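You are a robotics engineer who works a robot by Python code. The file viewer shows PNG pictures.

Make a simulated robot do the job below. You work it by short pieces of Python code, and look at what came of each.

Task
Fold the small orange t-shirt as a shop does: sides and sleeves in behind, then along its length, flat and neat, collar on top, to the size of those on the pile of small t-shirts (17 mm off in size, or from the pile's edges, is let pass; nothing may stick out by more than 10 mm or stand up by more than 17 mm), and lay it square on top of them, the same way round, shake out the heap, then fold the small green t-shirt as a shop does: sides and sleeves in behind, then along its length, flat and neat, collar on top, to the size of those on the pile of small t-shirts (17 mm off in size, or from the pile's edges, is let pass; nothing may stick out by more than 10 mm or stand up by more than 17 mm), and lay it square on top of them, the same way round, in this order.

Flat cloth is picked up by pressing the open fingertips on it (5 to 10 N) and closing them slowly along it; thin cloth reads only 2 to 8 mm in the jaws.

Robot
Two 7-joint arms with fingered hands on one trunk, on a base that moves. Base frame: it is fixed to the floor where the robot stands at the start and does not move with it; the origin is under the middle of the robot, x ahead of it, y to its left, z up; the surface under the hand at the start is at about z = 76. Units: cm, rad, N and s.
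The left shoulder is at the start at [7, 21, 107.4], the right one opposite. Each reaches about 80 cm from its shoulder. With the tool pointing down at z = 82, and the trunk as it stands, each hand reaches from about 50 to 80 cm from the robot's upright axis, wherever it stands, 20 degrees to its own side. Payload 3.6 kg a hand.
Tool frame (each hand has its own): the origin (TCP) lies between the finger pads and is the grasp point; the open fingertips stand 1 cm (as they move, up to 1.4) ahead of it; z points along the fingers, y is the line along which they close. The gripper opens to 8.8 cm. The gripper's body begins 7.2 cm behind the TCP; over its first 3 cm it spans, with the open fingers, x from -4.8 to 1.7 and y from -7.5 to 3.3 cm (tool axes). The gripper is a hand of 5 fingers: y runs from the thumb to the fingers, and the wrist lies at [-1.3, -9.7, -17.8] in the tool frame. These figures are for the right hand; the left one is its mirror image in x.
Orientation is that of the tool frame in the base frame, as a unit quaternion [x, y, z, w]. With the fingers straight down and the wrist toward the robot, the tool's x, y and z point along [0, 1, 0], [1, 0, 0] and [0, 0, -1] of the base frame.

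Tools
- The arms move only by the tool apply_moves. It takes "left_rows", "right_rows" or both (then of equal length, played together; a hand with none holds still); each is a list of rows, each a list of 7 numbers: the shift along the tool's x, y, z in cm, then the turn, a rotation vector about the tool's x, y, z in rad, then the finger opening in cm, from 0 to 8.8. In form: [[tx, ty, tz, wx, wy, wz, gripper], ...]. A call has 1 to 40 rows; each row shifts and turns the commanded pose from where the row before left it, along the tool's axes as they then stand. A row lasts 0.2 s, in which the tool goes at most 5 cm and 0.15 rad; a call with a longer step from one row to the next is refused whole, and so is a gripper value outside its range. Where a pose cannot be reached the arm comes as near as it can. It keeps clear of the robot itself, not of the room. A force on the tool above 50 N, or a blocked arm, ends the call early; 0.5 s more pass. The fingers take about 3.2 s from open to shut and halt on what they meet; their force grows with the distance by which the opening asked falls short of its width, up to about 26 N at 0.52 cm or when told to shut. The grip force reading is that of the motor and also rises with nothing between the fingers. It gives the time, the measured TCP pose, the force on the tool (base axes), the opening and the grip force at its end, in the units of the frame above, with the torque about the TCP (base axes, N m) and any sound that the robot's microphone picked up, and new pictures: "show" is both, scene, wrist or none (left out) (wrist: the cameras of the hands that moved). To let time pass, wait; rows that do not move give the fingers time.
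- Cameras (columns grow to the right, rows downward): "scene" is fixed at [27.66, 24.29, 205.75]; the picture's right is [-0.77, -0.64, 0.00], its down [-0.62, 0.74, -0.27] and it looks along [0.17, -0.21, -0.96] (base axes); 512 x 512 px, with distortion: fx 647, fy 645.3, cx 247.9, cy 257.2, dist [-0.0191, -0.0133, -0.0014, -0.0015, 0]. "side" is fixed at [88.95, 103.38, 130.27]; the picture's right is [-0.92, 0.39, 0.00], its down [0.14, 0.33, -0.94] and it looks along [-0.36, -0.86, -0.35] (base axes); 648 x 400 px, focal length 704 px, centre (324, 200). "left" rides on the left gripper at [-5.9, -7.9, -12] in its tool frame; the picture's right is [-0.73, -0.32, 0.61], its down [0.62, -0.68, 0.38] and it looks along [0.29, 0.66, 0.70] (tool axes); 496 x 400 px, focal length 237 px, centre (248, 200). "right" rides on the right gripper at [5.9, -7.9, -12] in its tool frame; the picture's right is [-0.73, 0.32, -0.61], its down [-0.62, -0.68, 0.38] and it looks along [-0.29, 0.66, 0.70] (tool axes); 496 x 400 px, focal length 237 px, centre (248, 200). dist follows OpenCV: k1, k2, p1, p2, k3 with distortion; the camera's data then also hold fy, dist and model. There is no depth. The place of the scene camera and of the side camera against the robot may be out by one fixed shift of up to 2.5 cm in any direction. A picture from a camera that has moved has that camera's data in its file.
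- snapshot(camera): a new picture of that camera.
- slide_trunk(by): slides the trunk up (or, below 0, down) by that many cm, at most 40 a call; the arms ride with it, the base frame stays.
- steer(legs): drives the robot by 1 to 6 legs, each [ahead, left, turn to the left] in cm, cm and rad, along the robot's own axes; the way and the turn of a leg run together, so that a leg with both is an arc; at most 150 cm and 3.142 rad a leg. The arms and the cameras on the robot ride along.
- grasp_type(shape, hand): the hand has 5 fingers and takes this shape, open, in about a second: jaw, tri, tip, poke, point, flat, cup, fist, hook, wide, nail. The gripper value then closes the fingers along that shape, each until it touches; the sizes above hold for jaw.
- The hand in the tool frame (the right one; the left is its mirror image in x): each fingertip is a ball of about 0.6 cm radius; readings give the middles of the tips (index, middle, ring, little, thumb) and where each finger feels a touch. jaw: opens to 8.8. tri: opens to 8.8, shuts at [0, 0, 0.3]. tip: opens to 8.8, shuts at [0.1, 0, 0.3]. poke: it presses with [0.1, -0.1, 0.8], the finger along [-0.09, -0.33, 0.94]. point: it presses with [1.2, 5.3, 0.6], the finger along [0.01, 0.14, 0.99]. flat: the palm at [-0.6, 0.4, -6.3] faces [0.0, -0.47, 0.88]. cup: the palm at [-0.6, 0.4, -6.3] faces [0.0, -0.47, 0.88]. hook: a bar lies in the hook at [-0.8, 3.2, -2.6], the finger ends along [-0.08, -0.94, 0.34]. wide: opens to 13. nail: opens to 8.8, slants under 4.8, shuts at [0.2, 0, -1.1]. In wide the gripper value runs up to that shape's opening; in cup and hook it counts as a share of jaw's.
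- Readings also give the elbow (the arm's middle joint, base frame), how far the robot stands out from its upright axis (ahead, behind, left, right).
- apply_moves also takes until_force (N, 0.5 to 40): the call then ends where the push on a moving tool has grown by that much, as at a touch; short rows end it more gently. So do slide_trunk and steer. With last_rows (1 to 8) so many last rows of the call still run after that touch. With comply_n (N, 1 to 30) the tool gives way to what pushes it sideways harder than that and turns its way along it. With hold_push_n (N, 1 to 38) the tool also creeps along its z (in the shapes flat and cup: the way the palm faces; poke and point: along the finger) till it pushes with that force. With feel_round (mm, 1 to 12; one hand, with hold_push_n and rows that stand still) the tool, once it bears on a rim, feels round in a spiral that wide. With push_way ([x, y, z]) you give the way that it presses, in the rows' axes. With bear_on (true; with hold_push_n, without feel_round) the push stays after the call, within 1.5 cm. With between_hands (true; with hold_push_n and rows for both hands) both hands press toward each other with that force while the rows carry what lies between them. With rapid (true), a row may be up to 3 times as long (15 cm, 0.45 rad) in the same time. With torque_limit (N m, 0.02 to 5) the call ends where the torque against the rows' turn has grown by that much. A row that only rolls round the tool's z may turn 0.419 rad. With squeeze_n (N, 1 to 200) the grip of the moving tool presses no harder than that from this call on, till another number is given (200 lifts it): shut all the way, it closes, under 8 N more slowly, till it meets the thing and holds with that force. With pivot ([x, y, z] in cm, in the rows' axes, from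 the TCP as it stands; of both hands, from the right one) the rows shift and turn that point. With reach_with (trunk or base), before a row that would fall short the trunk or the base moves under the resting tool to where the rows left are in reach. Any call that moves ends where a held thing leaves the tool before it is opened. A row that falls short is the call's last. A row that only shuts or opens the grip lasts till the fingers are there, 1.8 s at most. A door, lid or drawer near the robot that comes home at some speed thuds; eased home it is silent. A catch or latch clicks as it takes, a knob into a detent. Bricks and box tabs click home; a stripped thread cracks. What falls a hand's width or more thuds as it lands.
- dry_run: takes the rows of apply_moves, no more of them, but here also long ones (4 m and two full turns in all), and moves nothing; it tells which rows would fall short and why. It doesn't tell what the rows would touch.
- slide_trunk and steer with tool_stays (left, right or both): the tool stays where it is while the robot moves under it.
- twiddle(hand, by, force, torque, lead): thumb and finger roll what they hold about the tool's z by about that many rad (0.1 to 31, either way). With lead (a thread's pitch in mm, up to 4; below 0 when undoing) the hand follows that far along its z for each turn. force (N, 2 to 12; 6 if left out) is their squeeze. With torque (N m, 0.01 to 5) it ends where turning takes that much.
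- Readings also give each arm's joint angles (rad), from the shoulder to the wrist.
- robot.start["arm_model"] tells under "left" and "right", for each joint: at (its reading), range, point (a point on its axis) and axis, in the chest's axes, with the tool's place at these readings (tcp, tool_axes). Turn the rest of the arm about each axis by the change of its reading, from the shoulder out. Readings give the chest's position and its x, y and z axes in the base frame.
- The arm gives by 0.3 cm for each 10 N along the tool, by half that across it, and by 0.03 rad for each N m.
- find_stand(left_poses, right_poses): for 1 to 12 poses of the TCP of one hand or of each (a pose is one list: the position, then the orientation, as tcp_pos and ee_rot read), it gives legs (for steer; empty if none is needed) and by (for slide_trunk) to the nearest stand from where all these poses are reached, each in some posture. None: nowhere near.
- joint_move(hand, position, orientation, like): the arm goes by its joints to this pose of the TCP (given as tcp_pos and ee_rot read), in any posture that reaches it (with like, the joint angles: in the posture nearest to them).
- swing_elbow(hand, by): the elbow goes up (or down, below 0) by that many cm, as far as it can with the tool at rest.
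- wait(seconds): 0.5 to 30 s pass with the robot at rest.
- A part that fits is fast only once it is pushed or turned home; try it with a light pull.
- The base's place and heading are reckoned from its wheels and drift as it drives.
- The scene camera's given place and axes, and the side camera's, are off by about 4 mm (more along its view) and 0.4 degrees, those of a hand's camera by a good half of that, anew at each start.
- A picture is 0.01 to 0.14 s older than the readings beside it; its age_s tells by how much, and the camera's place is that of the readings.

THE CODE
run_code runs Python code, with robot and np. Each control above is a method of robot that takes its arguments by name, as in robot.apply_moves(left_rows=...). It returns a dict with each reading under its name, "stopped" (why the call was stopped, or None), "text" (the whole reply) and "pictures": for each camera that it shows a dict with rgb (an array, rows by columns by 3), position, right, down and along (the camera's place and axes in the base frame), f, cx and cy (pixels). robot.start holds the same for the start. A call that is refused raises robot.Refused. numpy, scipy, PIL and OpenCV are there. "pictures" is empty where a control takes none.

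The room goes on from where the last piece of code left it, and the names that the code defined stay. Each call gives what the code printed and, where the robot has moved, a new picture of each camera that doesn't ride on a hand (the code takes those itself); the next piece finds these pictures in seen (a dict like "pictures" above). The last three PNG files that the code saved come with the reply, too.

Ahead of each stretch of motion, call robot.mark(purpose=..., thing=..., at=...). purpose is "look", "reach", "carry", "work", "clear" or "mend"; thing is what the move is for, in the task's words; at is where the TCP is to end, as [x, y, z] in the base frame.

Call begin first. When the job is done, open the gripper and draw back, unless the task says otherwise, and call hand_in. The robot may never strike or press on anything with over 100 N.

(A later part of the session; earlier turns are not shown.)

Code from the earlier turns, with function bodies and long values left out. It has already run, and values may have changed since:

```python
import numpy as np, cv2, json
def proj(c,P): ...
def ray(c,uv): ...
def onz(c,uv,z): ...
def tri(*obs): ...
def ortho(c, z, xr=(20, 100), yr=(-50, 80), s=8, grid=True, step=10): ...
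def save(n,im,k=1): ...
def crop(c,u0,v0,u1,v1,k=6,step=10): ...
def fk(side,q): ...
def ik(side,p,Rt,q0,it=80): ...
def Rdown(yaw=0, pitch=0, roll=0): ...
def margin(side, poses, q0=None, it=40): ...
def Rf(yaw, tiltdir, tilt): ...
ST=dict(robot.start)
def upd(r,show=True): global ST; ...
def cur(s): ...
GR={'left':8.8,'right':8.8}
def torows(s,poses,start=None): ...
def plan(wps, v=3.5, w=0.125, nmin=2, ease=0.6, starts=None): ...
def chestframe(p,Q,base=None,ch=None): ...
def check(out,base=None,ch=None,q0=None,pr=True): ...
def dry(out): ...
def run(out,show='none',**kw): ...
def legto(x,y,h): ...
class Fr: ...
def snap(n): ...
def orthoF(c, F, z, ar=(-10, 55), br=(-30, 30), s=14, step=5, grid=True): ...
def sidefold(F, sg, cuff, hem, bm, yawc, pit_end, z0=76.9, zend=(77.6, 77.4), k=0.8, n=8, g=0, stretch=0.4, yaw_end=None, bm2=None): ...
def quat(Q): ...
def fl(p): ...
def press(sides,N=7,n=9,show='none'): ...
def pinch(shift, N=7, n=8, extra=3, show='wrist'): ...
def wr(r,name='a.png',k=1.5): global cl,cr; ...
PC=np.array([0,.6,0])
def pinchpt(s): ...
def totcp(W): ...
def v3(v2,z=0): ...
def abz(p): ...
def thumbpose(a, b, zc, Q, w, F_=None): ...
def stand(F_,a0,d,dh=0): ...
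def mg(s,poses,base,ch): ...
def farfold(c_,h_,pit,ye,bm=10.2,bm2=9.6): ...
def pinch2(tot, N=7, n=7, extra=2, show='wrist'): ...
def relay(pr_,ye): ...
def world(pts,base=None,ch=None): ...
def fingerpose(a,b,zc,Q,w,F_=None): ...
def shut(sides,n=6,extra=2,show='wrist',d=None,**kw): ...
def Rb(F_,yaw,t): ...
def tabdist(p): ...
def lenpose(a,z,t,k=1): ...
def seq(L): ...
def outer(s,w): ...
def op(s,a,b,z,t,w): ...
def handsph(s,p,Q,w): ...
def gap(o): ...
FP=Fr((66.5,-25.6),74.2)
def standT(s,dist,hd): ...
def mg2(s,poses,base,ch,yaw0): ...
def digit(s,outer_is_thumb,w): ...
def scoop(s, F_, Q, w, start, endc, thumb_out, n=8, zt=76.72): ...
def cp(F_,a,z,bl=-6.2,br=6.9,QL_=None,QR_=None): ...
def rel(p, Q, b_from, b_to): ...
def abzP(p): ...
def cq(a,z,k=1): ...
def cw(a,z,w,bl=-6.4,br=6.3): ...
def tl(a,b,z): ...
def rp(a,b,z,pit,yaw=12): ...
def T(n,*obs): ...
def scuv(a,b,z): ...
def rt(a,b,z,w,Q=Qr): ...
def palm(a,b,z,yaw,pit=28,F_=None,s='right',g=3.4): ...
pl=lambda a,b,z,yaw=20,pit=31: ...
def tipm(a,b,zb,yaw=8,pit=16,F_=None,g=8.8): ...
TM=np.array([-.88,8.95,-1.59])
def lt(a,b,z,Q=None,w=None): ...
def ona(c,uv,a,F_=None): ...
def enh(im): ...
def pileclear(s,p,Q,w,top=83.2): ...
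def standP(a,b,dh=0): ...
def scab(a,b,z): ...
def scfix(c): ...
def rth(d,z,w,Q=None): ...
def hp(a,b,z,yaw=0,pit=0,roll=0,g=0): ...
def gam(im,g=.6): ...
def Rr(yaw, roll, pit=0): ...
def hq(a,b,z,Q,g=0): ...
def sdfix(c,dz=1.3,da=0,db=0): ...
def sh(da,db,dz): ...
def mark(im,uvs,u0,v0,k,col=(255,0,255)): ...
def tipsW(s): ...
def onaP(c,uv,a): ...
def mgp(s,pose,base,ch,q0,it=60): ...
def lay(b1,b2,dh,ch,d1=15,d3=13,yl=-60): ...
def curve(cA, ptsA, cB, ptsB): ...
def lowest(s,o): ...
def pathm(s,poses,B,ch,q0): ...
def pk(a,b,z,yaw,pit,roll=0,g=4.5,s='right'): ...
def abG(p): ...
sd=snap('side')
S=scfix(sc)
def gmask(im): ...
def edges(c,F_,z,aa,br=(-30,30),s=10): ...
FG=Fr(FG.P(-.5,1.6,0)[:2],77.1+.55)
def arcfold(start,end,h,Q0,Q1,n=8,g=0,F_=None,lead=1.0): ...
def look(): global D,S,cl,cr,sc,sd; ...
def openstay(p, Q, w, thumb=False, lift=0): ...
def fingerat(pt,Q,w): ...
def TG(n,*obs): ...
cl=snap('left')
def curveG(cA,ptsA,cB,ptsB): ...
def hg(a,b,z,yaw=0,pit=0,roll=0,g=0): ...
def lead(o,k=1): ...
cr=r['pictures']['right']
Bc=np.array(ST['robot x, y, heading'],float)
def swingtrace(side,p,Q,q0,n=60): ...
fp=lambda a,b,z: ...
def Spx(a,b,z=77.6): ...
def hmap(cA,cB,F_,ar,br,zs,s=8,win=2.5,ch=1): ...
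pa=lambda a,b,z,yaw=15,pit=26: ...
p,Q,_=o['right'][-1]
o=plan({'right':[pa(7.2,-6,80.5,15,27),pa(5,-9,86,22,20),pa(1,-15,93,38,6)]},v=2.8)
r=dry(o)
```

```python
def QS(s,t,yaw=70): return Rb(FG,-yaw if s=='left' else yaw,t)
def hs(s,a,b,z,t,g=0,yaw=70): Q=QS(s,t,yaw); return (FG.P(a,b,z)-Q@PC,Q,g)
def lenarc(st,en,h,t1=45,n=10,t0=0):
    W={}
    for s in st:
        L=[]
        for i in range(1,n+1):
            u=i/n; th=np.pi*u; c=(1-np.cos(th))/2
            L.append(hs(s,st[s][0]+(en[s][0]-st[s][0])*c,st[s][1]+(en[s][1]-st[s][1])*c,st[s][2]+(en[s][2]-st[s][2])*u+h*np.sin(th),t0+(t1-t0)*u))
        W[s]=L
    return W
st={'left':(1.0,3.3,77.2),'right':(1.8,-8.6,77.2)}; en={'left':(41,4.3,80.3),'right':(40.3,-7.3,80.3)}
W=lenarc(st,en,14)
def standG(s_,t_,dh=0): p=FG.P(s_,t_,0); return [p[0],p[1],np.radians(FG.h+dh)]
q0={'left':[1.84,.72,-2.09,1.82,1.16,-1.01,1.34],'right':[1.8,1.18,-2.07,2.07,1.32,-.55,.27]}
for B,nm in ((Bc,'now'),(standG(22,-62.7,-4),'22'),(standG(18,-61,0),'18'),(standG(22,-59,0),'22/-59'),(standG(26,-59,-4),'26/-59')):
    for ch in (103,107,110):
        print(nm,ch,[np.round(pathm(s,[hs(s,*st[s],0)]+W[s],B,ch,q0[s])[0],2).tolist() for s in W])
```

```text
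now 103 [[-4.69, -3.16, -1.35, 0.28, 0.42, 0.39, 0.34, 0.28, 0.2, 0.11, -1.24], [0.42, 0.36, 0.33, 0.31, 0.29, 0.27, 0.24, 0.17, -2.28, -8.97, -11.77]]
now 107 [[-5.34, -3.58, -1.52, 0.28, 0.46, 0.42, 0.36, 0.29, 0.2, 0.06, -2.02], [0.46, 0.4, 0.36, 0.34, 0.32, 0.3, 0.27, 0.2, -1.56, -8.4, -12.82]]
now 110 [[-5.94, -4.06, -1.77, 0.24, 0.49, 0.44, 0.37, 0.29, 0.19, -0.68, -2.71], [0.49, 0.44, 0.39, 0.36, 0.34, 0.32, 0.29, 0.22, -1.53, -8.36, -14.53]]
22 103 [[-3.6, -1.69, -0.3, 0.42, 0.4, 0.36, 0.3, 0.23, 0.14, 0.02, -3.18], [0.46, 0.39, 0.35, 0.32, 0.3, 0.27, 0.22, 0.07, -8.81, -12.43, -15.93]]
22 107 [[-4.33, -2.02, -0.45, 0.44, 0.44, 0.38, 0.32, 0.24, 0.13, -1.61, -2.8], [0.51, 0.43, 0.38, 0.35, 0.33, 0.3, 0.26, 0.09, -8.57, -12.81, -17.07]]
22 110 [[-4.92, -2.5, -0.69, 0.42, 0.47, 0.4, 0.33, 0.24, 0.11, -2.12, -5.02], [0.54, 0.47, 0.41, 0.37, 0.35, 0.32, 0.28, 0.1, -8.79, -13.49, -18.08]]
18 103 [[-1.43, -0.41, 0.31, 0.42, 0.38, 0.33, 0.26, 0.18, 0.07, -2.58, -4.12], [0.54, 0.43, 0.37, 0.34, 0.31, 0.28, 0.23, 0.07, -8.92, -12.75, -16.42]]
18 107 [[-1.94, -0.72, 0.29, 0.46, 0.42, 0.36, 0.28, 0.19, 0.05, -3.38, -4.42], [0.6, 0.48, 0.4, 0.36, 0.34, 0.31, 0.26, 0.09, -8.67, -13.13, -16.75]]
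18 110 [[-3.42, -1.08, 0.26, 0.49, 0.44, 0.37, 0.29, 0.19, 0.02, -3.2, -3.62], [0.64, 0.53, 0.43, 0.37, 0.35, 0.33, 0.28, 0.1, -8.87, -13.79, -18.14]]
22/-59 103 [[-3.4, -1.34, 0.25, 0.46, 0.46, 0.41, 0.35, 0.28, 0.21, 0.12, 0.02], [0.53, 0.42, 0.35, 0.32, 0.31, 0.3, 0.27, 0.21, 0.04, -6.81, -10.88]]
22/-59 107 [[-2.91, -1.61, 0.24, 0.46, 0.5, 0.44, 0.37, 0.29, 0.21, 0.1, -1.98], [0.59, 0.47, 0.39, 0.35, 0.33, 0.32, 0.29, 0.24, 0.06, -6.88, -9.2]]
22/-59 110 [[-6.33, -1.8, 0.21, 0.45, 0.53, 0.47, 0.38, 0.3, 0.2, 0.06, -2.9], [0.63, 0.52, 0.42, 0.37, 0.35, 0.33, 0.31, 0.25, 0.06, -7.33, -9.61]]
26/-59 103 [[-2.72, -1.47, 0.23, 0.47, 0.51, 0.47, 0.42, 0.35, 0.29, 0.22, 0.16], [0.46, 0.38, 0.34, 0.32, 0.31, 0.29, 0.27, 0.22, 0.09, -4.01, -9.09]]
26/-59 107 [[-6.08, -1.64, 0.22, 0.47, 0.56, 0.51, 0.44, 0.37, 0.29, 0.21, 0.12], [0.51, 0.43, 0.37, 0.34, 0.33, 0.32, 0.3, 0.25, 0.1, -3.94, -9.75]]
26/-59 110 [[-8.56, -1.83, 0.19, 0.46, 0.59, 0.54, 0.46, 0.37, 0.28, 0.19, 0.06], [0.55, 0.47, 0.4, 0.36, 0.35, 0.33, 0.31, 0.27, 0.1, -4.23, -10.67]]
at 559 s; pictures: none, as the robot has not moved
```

```python
def lp(a,z,t,k):
    return {'left':hs('left',a,3.3+k,z,t),'right':hs('right',a+.8-1.4*k,-8.6+1.3*k,z,t)}
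A1=seq([lp(1,77.2,0,0),lp(1.8,81.5,3,0),lp(5,86.5,8,.1),lp(12,91,16,.25)])
for tb in (-62,-59):
  for ch in (103,107):
    for s0 in (7,10,13):
        B=standG(s0,tb,0)
        print('start',tb,ch,s0,[np.round(pathm(s,A1[s],B,ch,q0[s])[0],2).tolist() for s in A1])
A2=seq([lp(32,91,16,.75),lp(37,87,30,.9),lp(40,83,40,1),lp(41.5,80,45,1),lp(45,80.5,45,1)])
for tb in (-62,-59):
  for ch in (103,107):
    for s0 in (30,33,36,39):
        B=standG(s0,tb,0)
        print('end',tb,ch,s0,[np.round(pathm(s,A2[s],B,ch,q0[s])[0],2).tolist() for s in A2])
print(gap(A1).round(1),gap(A2).round(1),[round(pileclear('right',*x),1) for x in A1['right']],[round(pileclear('left',*x),1) for x in A1['left']])
print(abzP(FG.P(10,-59,0)),abzP(FG.P(10,-62,0)))
```

```text
start -62 103 7 [[0.4, 0.41, 0.37, 0.3], [0.59, 0.49, 0.39, 0.32]]
start -62 103 10 [[0.25, 0.38, 0.38, 0.33], [0.58, 0.48, 0.39, 0.32]]
start -62 103 13 [[-0.56, 0.22, 0.39, 0.35], [0.57, 0.47, 0.38, 0.32]]
start -62 107 7 [[0.34, 0.44, 0.4, 0.33], [0.64, 0.53, 0.42, 0.34]]
start -62 107 10 [[-0.27, 0.34, 0.42, 0.36], [0.63, 0.52, 0.42, 0.34]]
start -62 107 13 [[-1.05, 0.14, 0.43, 0.38], [0.62, 0.52, 0.41, 0.34]]
start -59 103 7 [[0.51, 0.47, 0.43, 0.36], [0.6, 0.49, 0.4, 0.34]]
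start -59 103 10 [[0.45, 0.48, 0.44, 0.38], [0.6, 0.49, 0.39, 0.33]]
start -59 103 13 [[0.34, 0.42, 0.45, 0.4], [0.59, 0.48, 0.39, 0.33]]
start -59 107 7 [[0.52, 0.51, 0.47, 0.39], [0.65, 0.53, 0.42, 0.35]]
start -59 107 10 [[0.42, 0.5, 0.48, 0.42], [0.65, 0.53, 0.42, 0.35]]
start -59 107 13 [[0.29, 0.4, 0.49, 0.44], [0.64, 0.53, 0.41, 0.35]]
end -62 103 30 [[0.32, 0.28, 0.17, 0.02, -1.47], [0.34, 0.25, 0.12, -1.25, -8.41]]
end -62 103 33 [[0.34, 0.32, 0.23, 0.1, 0.02], [0.34, 0.26, 0.18, 0.1, -2.32]]
end -62 103 36 [[0.36, 0.36, 0.27, 0.17, 0.1], [0.33, 0.27, 0.2, 0.15, 0.08]]
end -62 103 39 [[0.37, 0.39, 0.31, 0.22, 0.17], [0.32, 0.27, 0.22, 0.18, 0.15]]
end -62 107 30 [[0.35, 0.29, 0.12, -1.01, -1.73], [0.37, 0.27, 0.13, -1.58, -9.0]]
end -62 107 33 [[0.37, 0.33, 0.18, -0.73, -0.9], [0.36, 0.28, 0.19, 0.1, -2.68]]
end -62 107 36 [[0.39, 0.36, 0.23, -0.54, -0.65], [0.36, 0.29, 0.22, 0.17, 0.08]]
end -62 107 39 [[0.4, 0.39, 0.27, -0.45, -0.44], [0.35, 0.29, 0.23, 0.19, 0.16]]
end -59 103 30 [[0.38, 0.36, 0.26, 0.19, 0.13], [0.35, 0.27, 0.17, 0.05, -4.42]]
end -59 103 33 [[0.41, 0.4, 0.31, 0.24, 0.18], [0.35, 0.28, 0.2, 0.14, 0.03]]
end -59 103 36 [[0.43, 0.43, 0.35, 0.28, 0.23], [0.34, 0.28, 0.22, 0.18, 0.13]]
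end -59 103 39 [[0.44, 0.47, 0.39, 0.32, 0.27], [0.33, 0.28, 0.23, 0.2, 0.17]]
end -59 107 30 [[0.42, 0.36, 0.25, 0.14, 0.06], [0.38, 0.29, 0.18, 0.05, -4.8]]
end -59 107 33 [[0.44, 0.41, 0.29, 0.2, 0.14], [0.37, 0.3, 0.22, 0.15, 0.03]]
end -59 107 36 [[0.47, 0.45, 0.34, 0.24, 0.2], [0.37, 0.3, 0.24, 0.19, 0.13]]
end -59 107 39 [[0.48, 0.48, 0.38, 0.29, 0.24], [0.36, 0.3, 0.25, 0.21, 0.18]]
[3.4 3.4 3.5 3.7] [4.3 4.5 4.6 4.6 4.6] [np.float64(8.9), np.float64(11.0), np.float64(14.2), np.float64(21.8)] [np.float64(8.2), np.float64(9.5), np.float64(13.9), np.float64(21.9)]
[ 36.61 -68.37   0.  ] [ 36.43 -71.37   0.  ]
at 559 s; pictures: none, as the robot has not moved
```

```python
for tb in (-59,-57.5):
  for ch in (110.2,):
    for s0 in (11,12.5):
        B=standG(s0,tb,0); print('start',tb,ch,s0,[np.round(pathm(s,A1[s],B,ch,q0[s])[0],2).tolist() for s in A1])
    for s0 in (33,35,37):
        B=standG(s0,tb,0); print('end',tb,ch,s0,[np.round(pathm(s,A2[s],B,ch,q0[s])[0],2).tolist() for s in A2])
print(ST['stands out']); print(abzP(FG.P(11,-57.5,0)),abzP(FG.P(35,-57.5,0)))
```

```text
start -59 110.2 11 [[0.33, 0.45, 0.51, 0.45], [0.69, 0.57, 0.44, 0.36]]
start -59 110.2 12.5 [[0.26, 0.39, 0.52, 0.46], [0.69, 0.57, 0.44, 0.36]]
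end -59 110.2 33 [[0.47, 0.41, 0.27, 0.13, 0.05], [0.39, 0.3, 0.22, 0.15, 0.02]]
end -59 110.2 35 [[0.49, 0.44, 0.3, 0.17, 0.11], [0.39, 0.31, 0.24, 0.18, 0.1]]
end -59 110.2 37 [[0.5, 0.46, 0.33, 0.21, 0.16], [0.38, 0.31, 0.25, 0.2, 0.16]]
start -57.5 110.2 11 [[0.41, 0.5, 0.54, 0.48], [0.69, 0.57, 0.43, 0.36]]
start -57.5 110.2 12.5 [[0.35, 0.45, 0.54, 0.49], [0.69, 0.57, 0.43, 0.36]]
end -57.5 110.2 33 [[0.51, 0.45, 0.31, 0.2, 0.15], [0.39, 0.31, 0.23, 0.16, 0.05]]
end -57.5 110.2 35 [[0.53, 0.48, 0.34, 0.24, 0.19], [0.39, 0.31, 0.24, 0.19, 0.12]]
end -57.5 110.2 37 [[0.54, 0.51, 0.37, 0.27, 0.22], [0.38, 0.31, 0.25, 0.21, 0.17]]
[61.0, 27.0, 47.0, 56.0]
[ 37.7  -66.93   0.  ] [ 61.66 -68.38   0.  ]
at 559 s; pictures: none, as the robot has not moved
```

```python
robot.mark(purpose='reach',thing='shoulders of the green t-shirt',at=fl(FG.P(2,-8.6,77.2)))
upd(robot.grasp_type(shape='jaw',hand='right'),False); GR['right']=8.8
leg=legto(*standG(12.3,-58.3,0)); print(leg)
upd(robot.steer(legs=[leg])); look()
print(abG(np.r_[ST['robot x, y, heading'][:2],0]))
save('a.png',np.vstack([orthoF(c,FG,77.4,(-5,45),(-16,10),s=18) for c in (S,cl,cr)]))
save('c.png',crop(sd,150,270,330,400,k=6))
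```

```text
[4.912940609963571, -13.03578641935023, 0.07445183737870012]
t=561.2 stopped=None base=[11.78, 29.99, -0.206] chest=[12.28, 29.83, 110.21]
  left [69.54, 35.0, 85.89] F [-0.1, 0.0, -0.6] w 3.87 gf 0.1 q [ 1.84  0.72 -2.09  1.82  1.16 -1.01  1.34]
  right [55.82, -0.15, 86.57] F [0.2, 0.4, 0.4] w 8.79 gf 0.0 q [ 1.8   1.18 -2.07  2.07  1.32 -0.55  0.27]
[ 11.94 -58.3    0.  ]
at 561 s; pictures: scene, side, a.png, c.png
```

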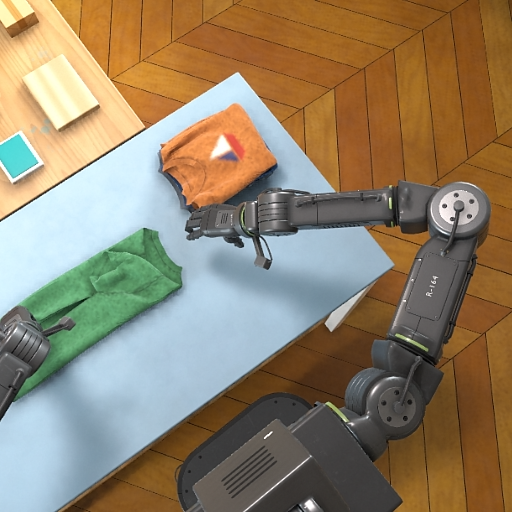

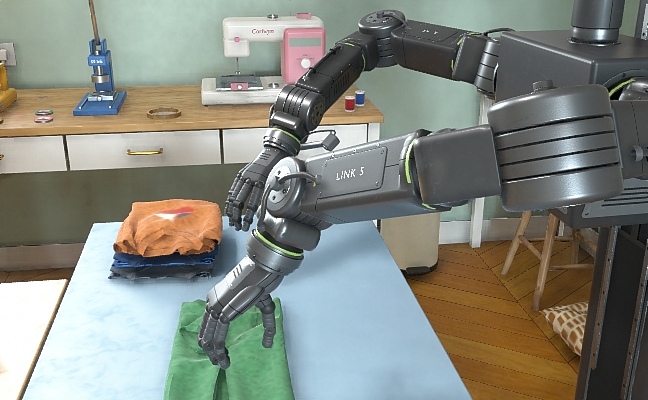

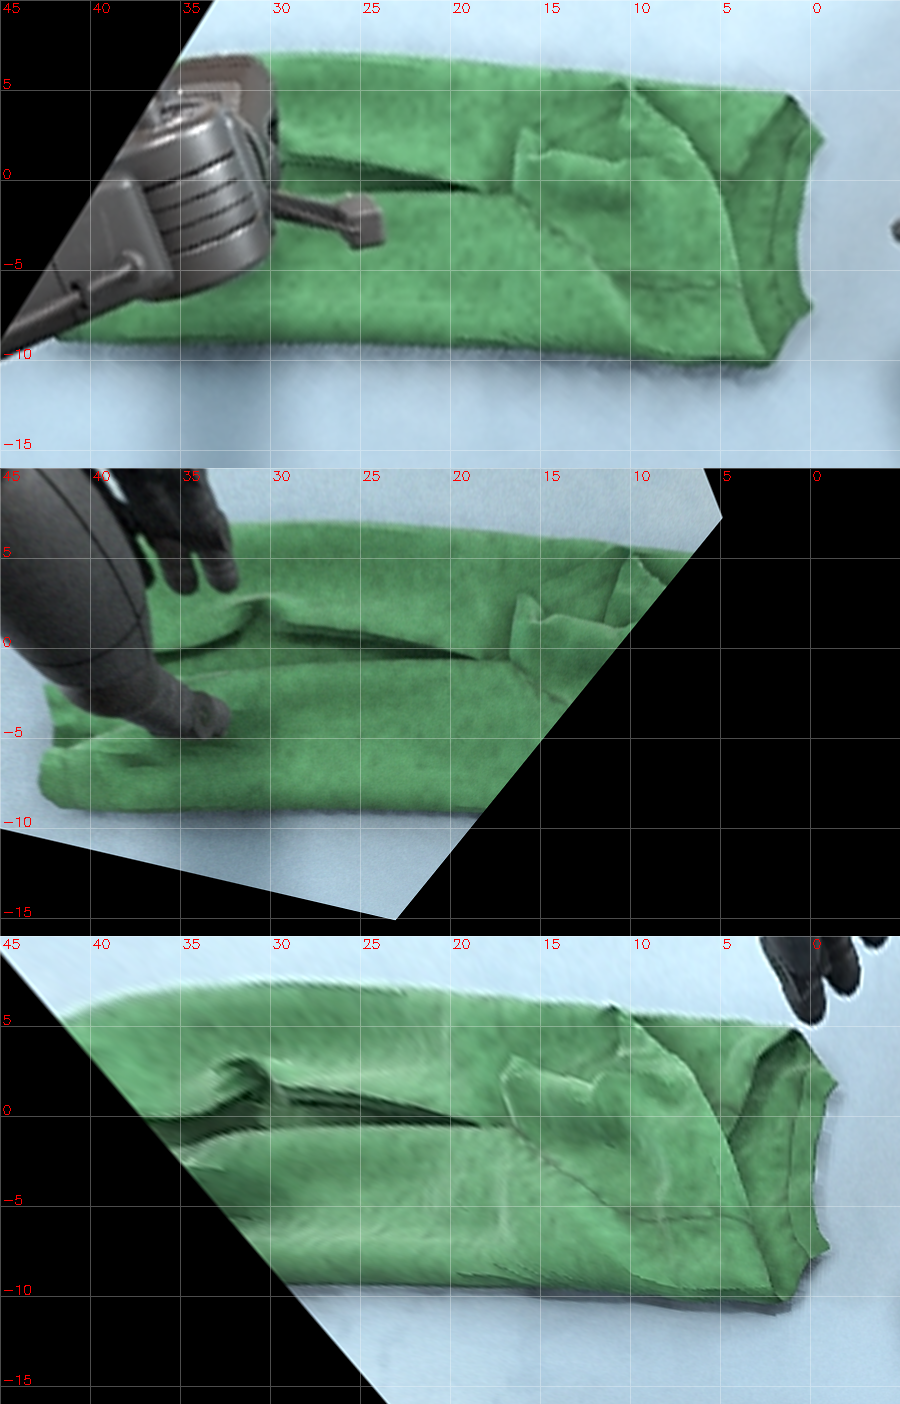

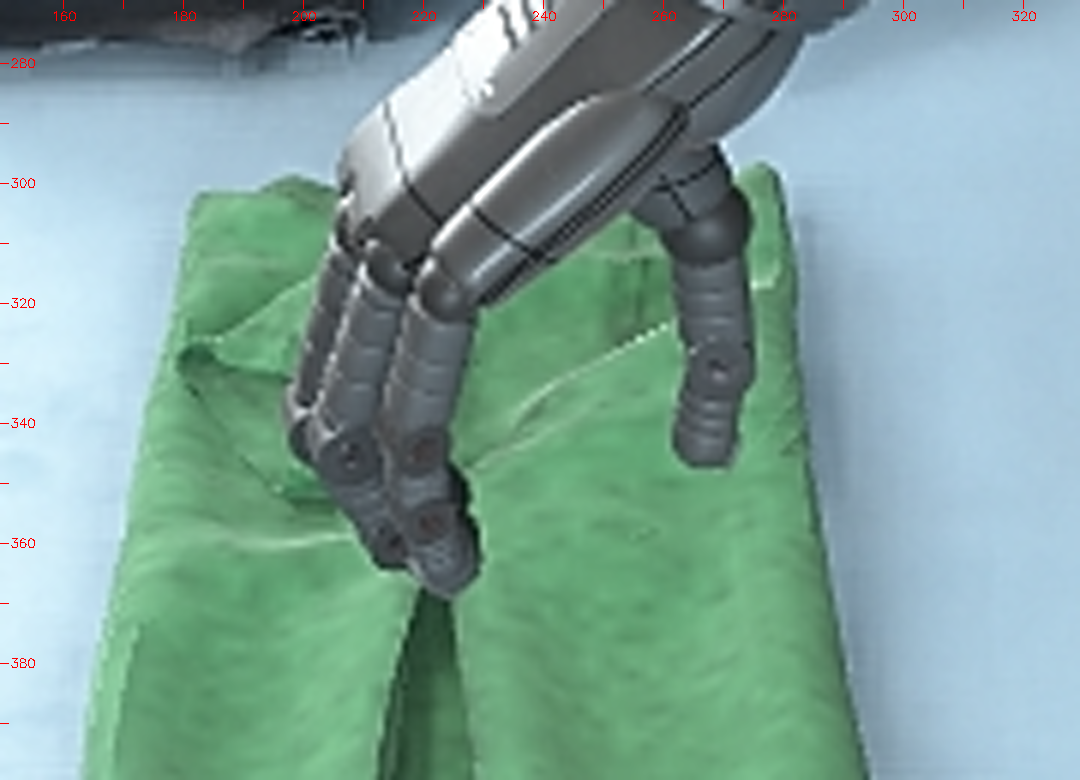

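```python
QLs=QS('left',0); QRs=QS('right',0); wl,wr_=3.9,3.6
pLs=lambda z: thumbpose(4.3,2.3,z,QLs,wl,FG); pRs=lambda z: fingerpose(4.9,-7.65,z,QRs,wr_,FG)
robot.mark(purpose='reach',thing='shoulders of the green t-shirt',at=fl(pLs(77)))
o=plan({'left':[(pLs(84)+FG.P(4,0,0)-FG.P(0,0,0),QS('left',0,60),wl),(pLs(79.6),QLs,wl)],'right':[(pRs(83.5)+FG.P(-1.5,-.5,0)-FG.P(0,0,0),QRs,4.2),(pRs(79.6),QRs,wr_)]},v=3)
print(gap(o).min(),min(pileclear('right',*x) for x in o['right'])); r=dry(o)
if 'short' not in r['text'][:80]:
    run(o); look()
    print([abG(t).round(1) for t in tipsW('right')]);print([abG(t).round(1) for t in tipsW('left')])
    save('a.png',np.hstack([cl['rgb'],cr['rgb']]),1.7)
    save('b.png',np.hstack([orthoF(c,FG,77.0,(-5,15),(-16,10),s=26) for c in (cl,cr)]))
```

```text
2.4880648764336217 4.331255440448795
every row is in reach
left fingertips at the last pose, as now bent (base frame): [[69.5, 4.6, 79.5], [71.0, 4.7, 79.5], [72.3, 4.9, 79.9], [73.5, 4.8, 80.9], [69.3, 9.8, 79.6]]
right fingertips at the last pose, as now bent (base frame): [[60.6, 14.8, 79.7], [61.8, 14.2, 79.6], [63.0, 13.4, 79.9], [64.1, 12.5, 81.5], [55.7, 6.2, 79.8]]
t=565.3 stopped=None base=[11.78, 29.98, -0.206] chest=[12.32, 29.84, 110.19]
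  left [69.69, 7.08, 79.94] F [0.1, 0.7, -0.1] w 3.9 gf 0.0 q [ 1.38 -0.02 -1.68  0.76  1.86 -0.8  -0.61]
  right [58.44, 10.4, 79.94] F [0.3, -0.3, 0.3] w 3.59 gf 0.1 q [ 1.62  0.77 -2.04  1.8   1.71 -0.52 -0.32]
[array([ 5.1, -8.2, 79.6]), array([ 4.7, -6.8, 79.7]), array([ 4.2, -5.5, 79.9]), array([ 3.9, -4.3, 81. ]), array([ 0.6, -9.3, 79.8])]
[array([-0.6,  3.6, 79.6]), array([-0.2,  5. , 79.5]), array([ 0.2,  6.2, 80. ]), array([ 0.6,  7.4, 80.9]), array([ 4.5,  2.3, 79.8])]
at 565 s; pictures: scene, side, a.png, b.png
```

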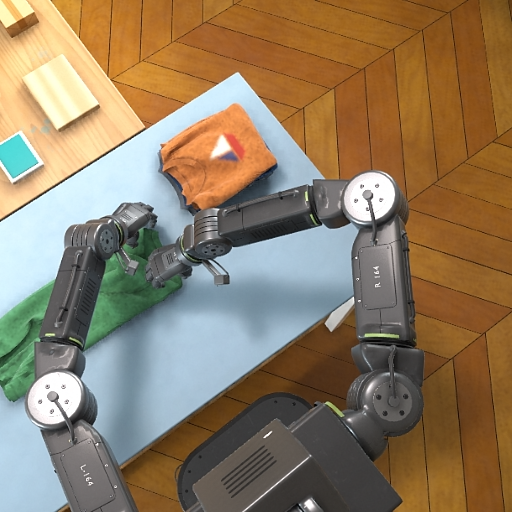

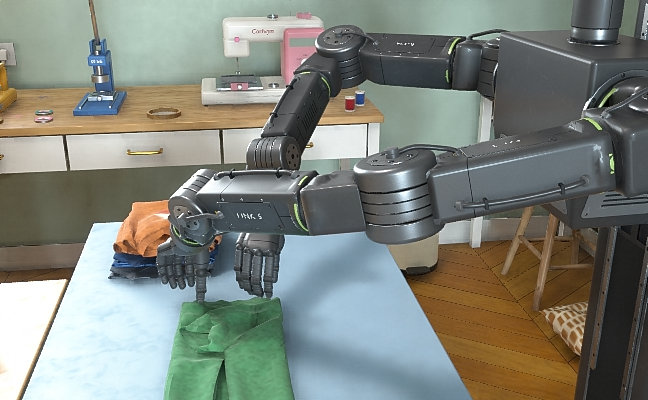

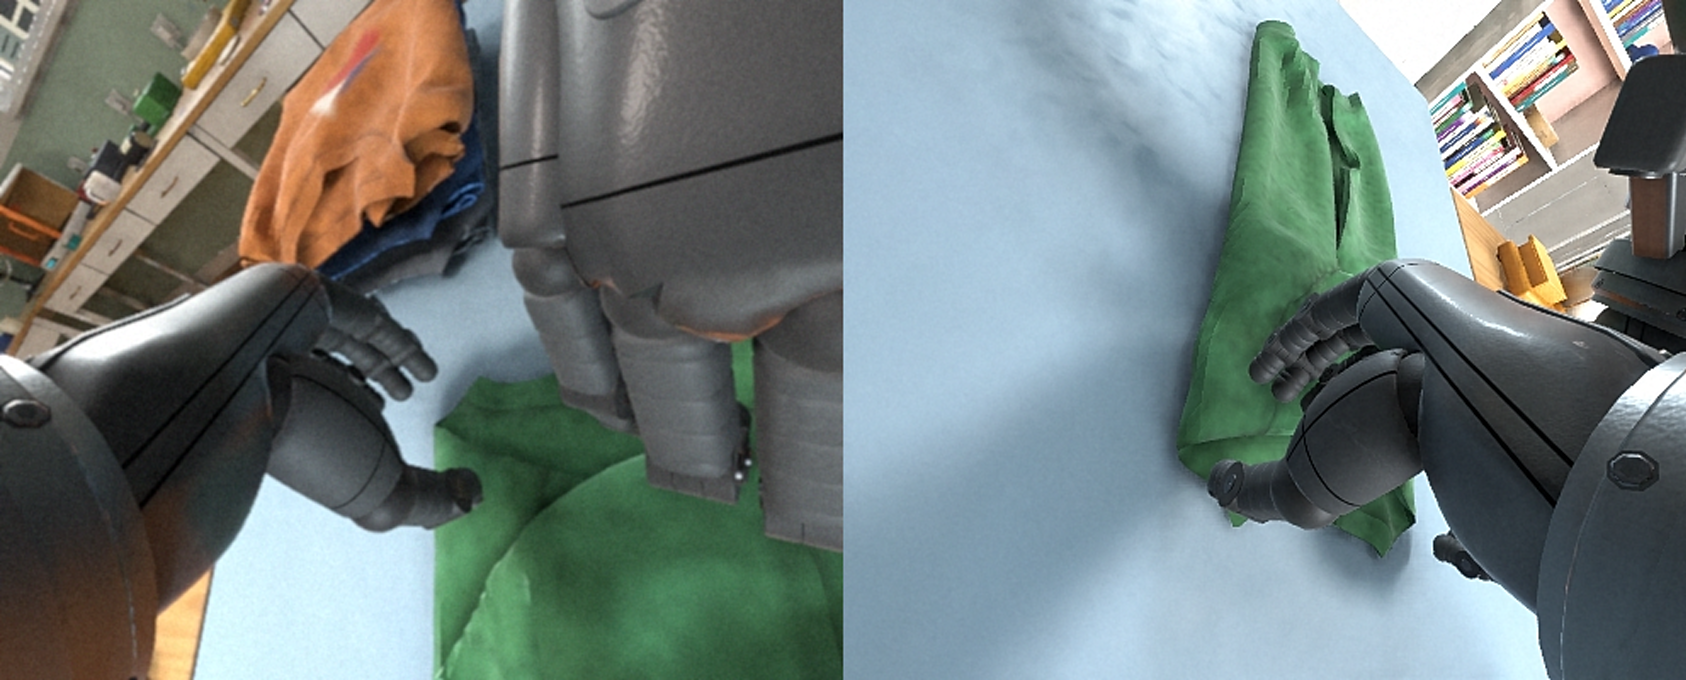

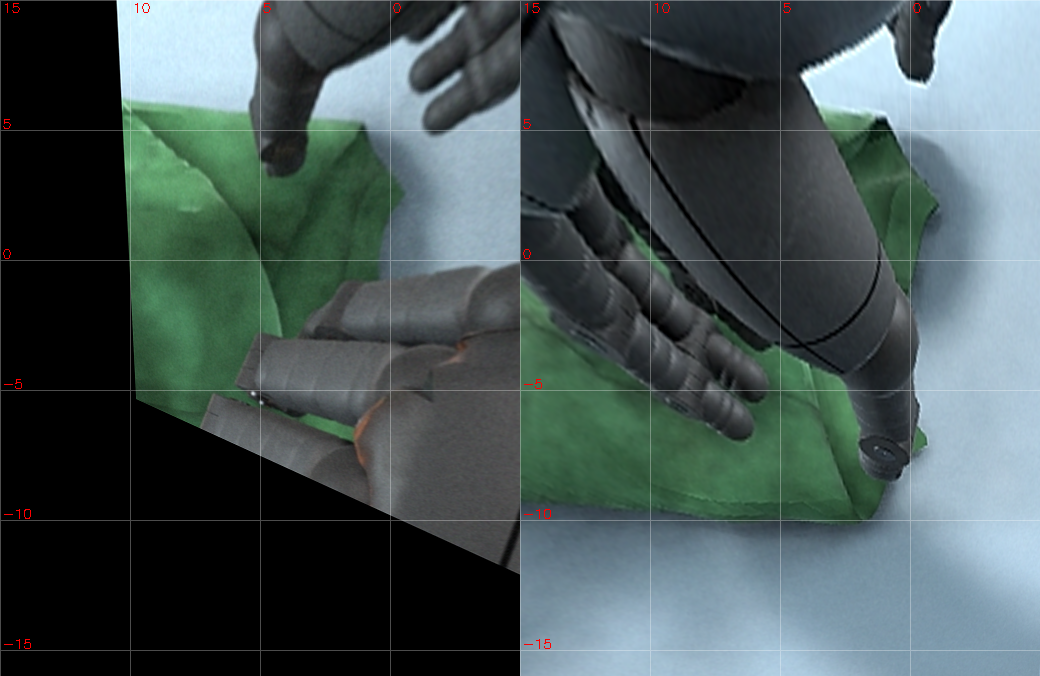

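```python
o=plan({'left':[(pLs(77.2),QLs,wl)],'right':[(pRs(77.2),QRs,wr_)]},v=1.0); run(o)
press(['left','right'],N=6,n=5)
r=pinch2({'left':-1.1,'right':1.0},N=6,n=7,extra=2,show='none'); look()
print(abG(pinchpt('left')),abG(pinchpt('right')))
print([(a,float(n),float(f)) for a,n,f in edges(S,FG,77.0,(20,24,28,32))])
save('a.png',np.hstack([crop(cl,170,150,370,350,k=4),crop(cr,150,150,350,350,k=4)]))
save('c.png',crop(sd,150,250,330,380,k=6))
```

```text
t=566.8 stopped=None base=[11.78, 29.98, -0.206] chest=[12.31, 29.84, 110.19]
  left [69.67, 7.04, 77.51] F [0.3, -0.4, 0.3] w 3.9 gf 0.0 q [ 1.32 -0.05 -1.66  0.7   1.86 -0.77 -0.66]
  right [58.45, 10.29, 77.51] F [0.3, 0.0, 0.4] w 3.59 gf 0.0 q [ 1.56  0.75 -2.03  1.75  1.71 -0.49 -0.36]
t=568.3 stopped=None base=[11.78, 29.98, -0.206] chest=[12.15, 29.88, 110.2]
  left [69.62, 7.09, 77.26] F [-0.4, 0.1, 6.1] w 3.77 gf 0.1 q [ 1.32 -0.06 -1.65  0.68  1.86 -0.78 -0.67]
  right [58.47, 10.3, 77.28] F [0.0, -0.6, 5.7] w 3.61 gf 0.0 q [ 1.55  0.75 -2.02  1.75  1.71 -0.48 -0.38]
t=571.1 stopped=stopped in row 8 (left hand): the held thing left the tool; the commanded pose is now the measured one base=[11.78, 29.98, -0.206] chest=[12.18, 29.96, 110.2]
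  left [69.53, 8.31, 77.04] F [-0.5, 1.6, 6.6] w 0.0 gf 0.0 q [ 1.32  0.   -1.66  0.77  1.84 -0.76 -0.64]
  right [58.96, 11.16, 77.25] F [0.3, 0.2, 0.4] w 0.29 gf 26.3 q [ 1.54  0.72 -2.02  1.73  1.7  -0.48 -0.35]
[ 2.55  2.96 77.04] [ 4.2  -7.98 77.25]
[(20, -9.1, -4.5), (24, -8.9, 7.3), (28, 1.1, 7.4), (32, -3.5, 7.2)]
at 571 s; pictures: scene, side, a.png, c.png
```

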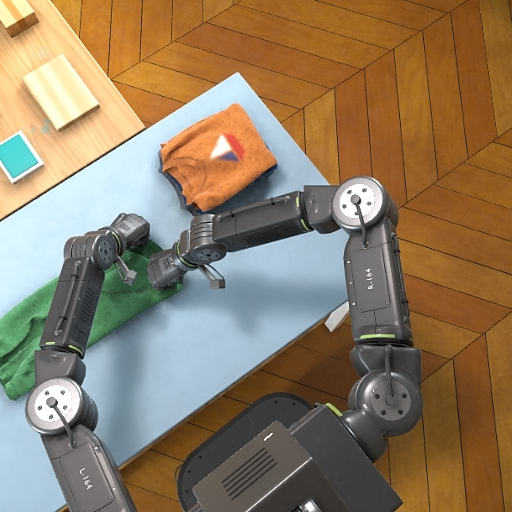

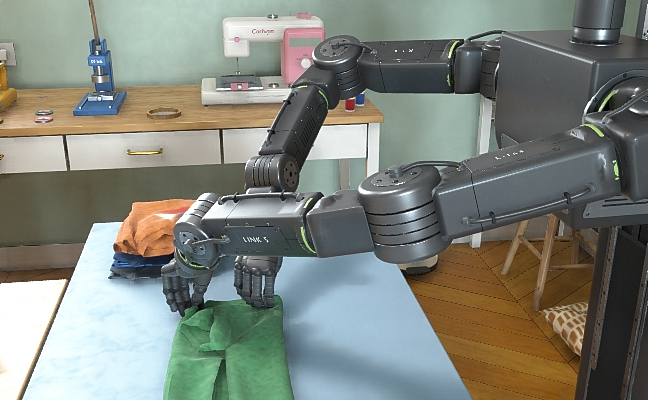

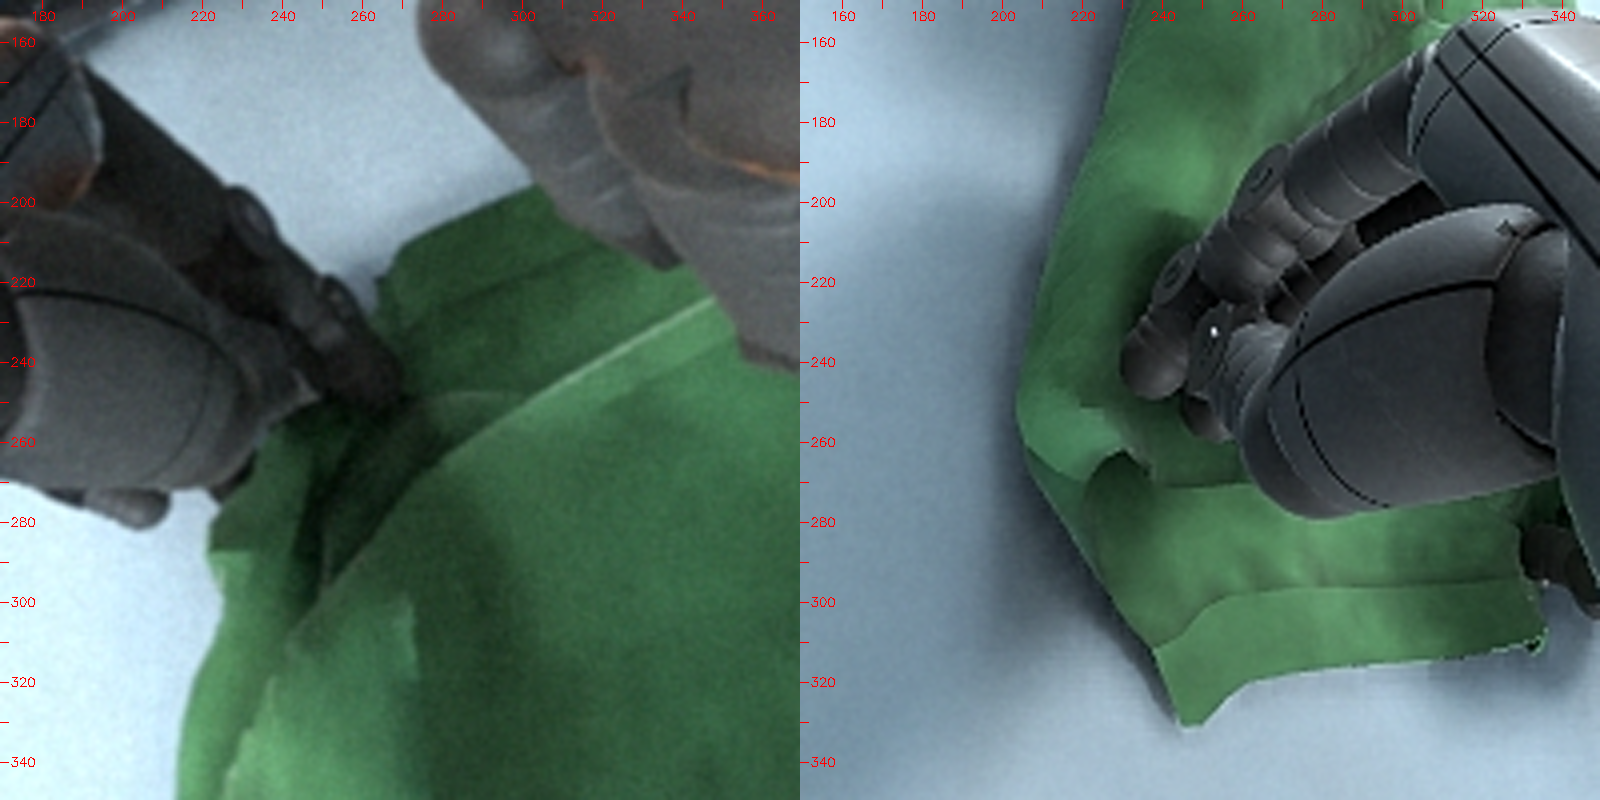

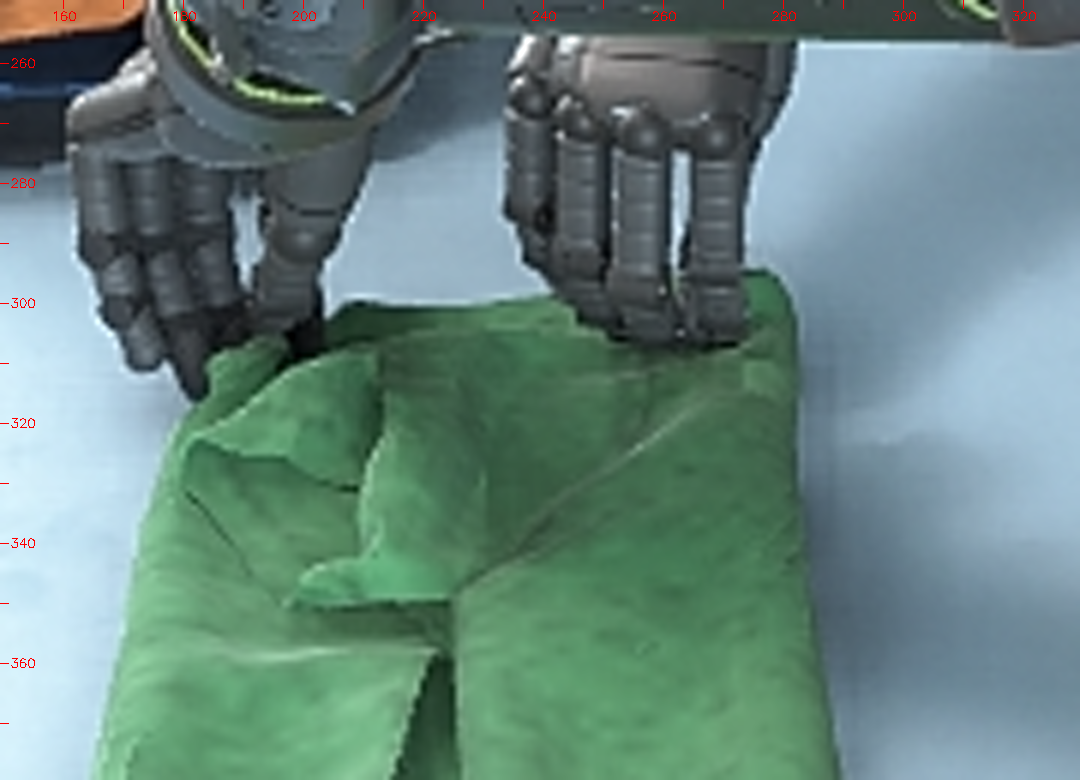

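```python
robot.mark(purpose='mend',thing='shoulders of the green t-shirt',at=fl(FG.P(1,3,81)))
pl_,Ql_=cur('left'); pr_,Qr_=cur('right')
QLt=QS('left',-16); QRt=QS('right',-18)
o=plan({'left':[(pl_+[0,0,.6],Ql_,1.2),(pl_+[0,0,2.2]+FG.P(-.3,0,0)-FG.P(0,0,0),Ql_,2.2),(fingerpose(-1.2,3.6,80.2,QLt,3.6,FG),QLt,3.6)],
        'right':[(pr_+[0,0,.6],Qr_,1.2),(pr_+[0,0,2.2]+FG.P(-.3,0,0)-FG.P(0,0,0),Qr_,2.2),(thumbpose(-.6,-9.3,80.2,QRt,3.6,FG),QRt,3.6)]},v=1.3)
print(gap(o).min(),min(pileclear('right',*x) for x in o['right']),min(pileclear('left',*x) for x in o['left'])); r=dry(o)
if 'short' not in r['text'][:80]:
    run(o); look()
    save('a.png',np.hstack([crop(cl,170,150,420,400,k=3),crop(cr,150,150,400,400,k=3)]))
    save('b.png',np.hstack([orthoF(c,FG,77.0,(-5,15),(-16,10),s=24) for c in (S,cl,cr)]))
    save('c.png',crop(sd,150,250,330,380,k=6))
```

```text
2.3770768422596356 8.458356953556368 4.8934555954886
every row is in reach
left fingertips at the last pose, as now bent (base frame): [[68.5, 6.0, 80.4], [70.1, 6.2, 80.4], [71.3, 6.5, 81.0], [72.5, 6.1, 82.0], [69.3, 5.0, 80.7]]
right fingertips at the last pose, as now bent (base frame): [[57.9, 9.5, 81.0], [59.2, 8.8, 80.9], [60.4, 8.1, 80.9], [61.5, 7.3, 81.7], [58.9, 9.7, 81.9]]
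t=575.8 stopped=None base=[11.78, 29.98, -0.206] chest=[12.29, 29.79, 110.19]
  left [69.02, 6.02, 80.76] F [-0.6, 1.2, -1.5] w 1.92 gf 0.0 q [ 1.43 -0.27 -1.74  0.47  1.74 -1.01 -0.56]
  right [58.25, 8.98, 81.03] F [-0.2, 0.9, 0.0] w 3.48 gf 0.1 q [ 1.28  0.95 -1.67  1.74  2.16 -0.53 -0.91]
at 576 s; pictures: scene, side, a.png, b.png, c.png
```

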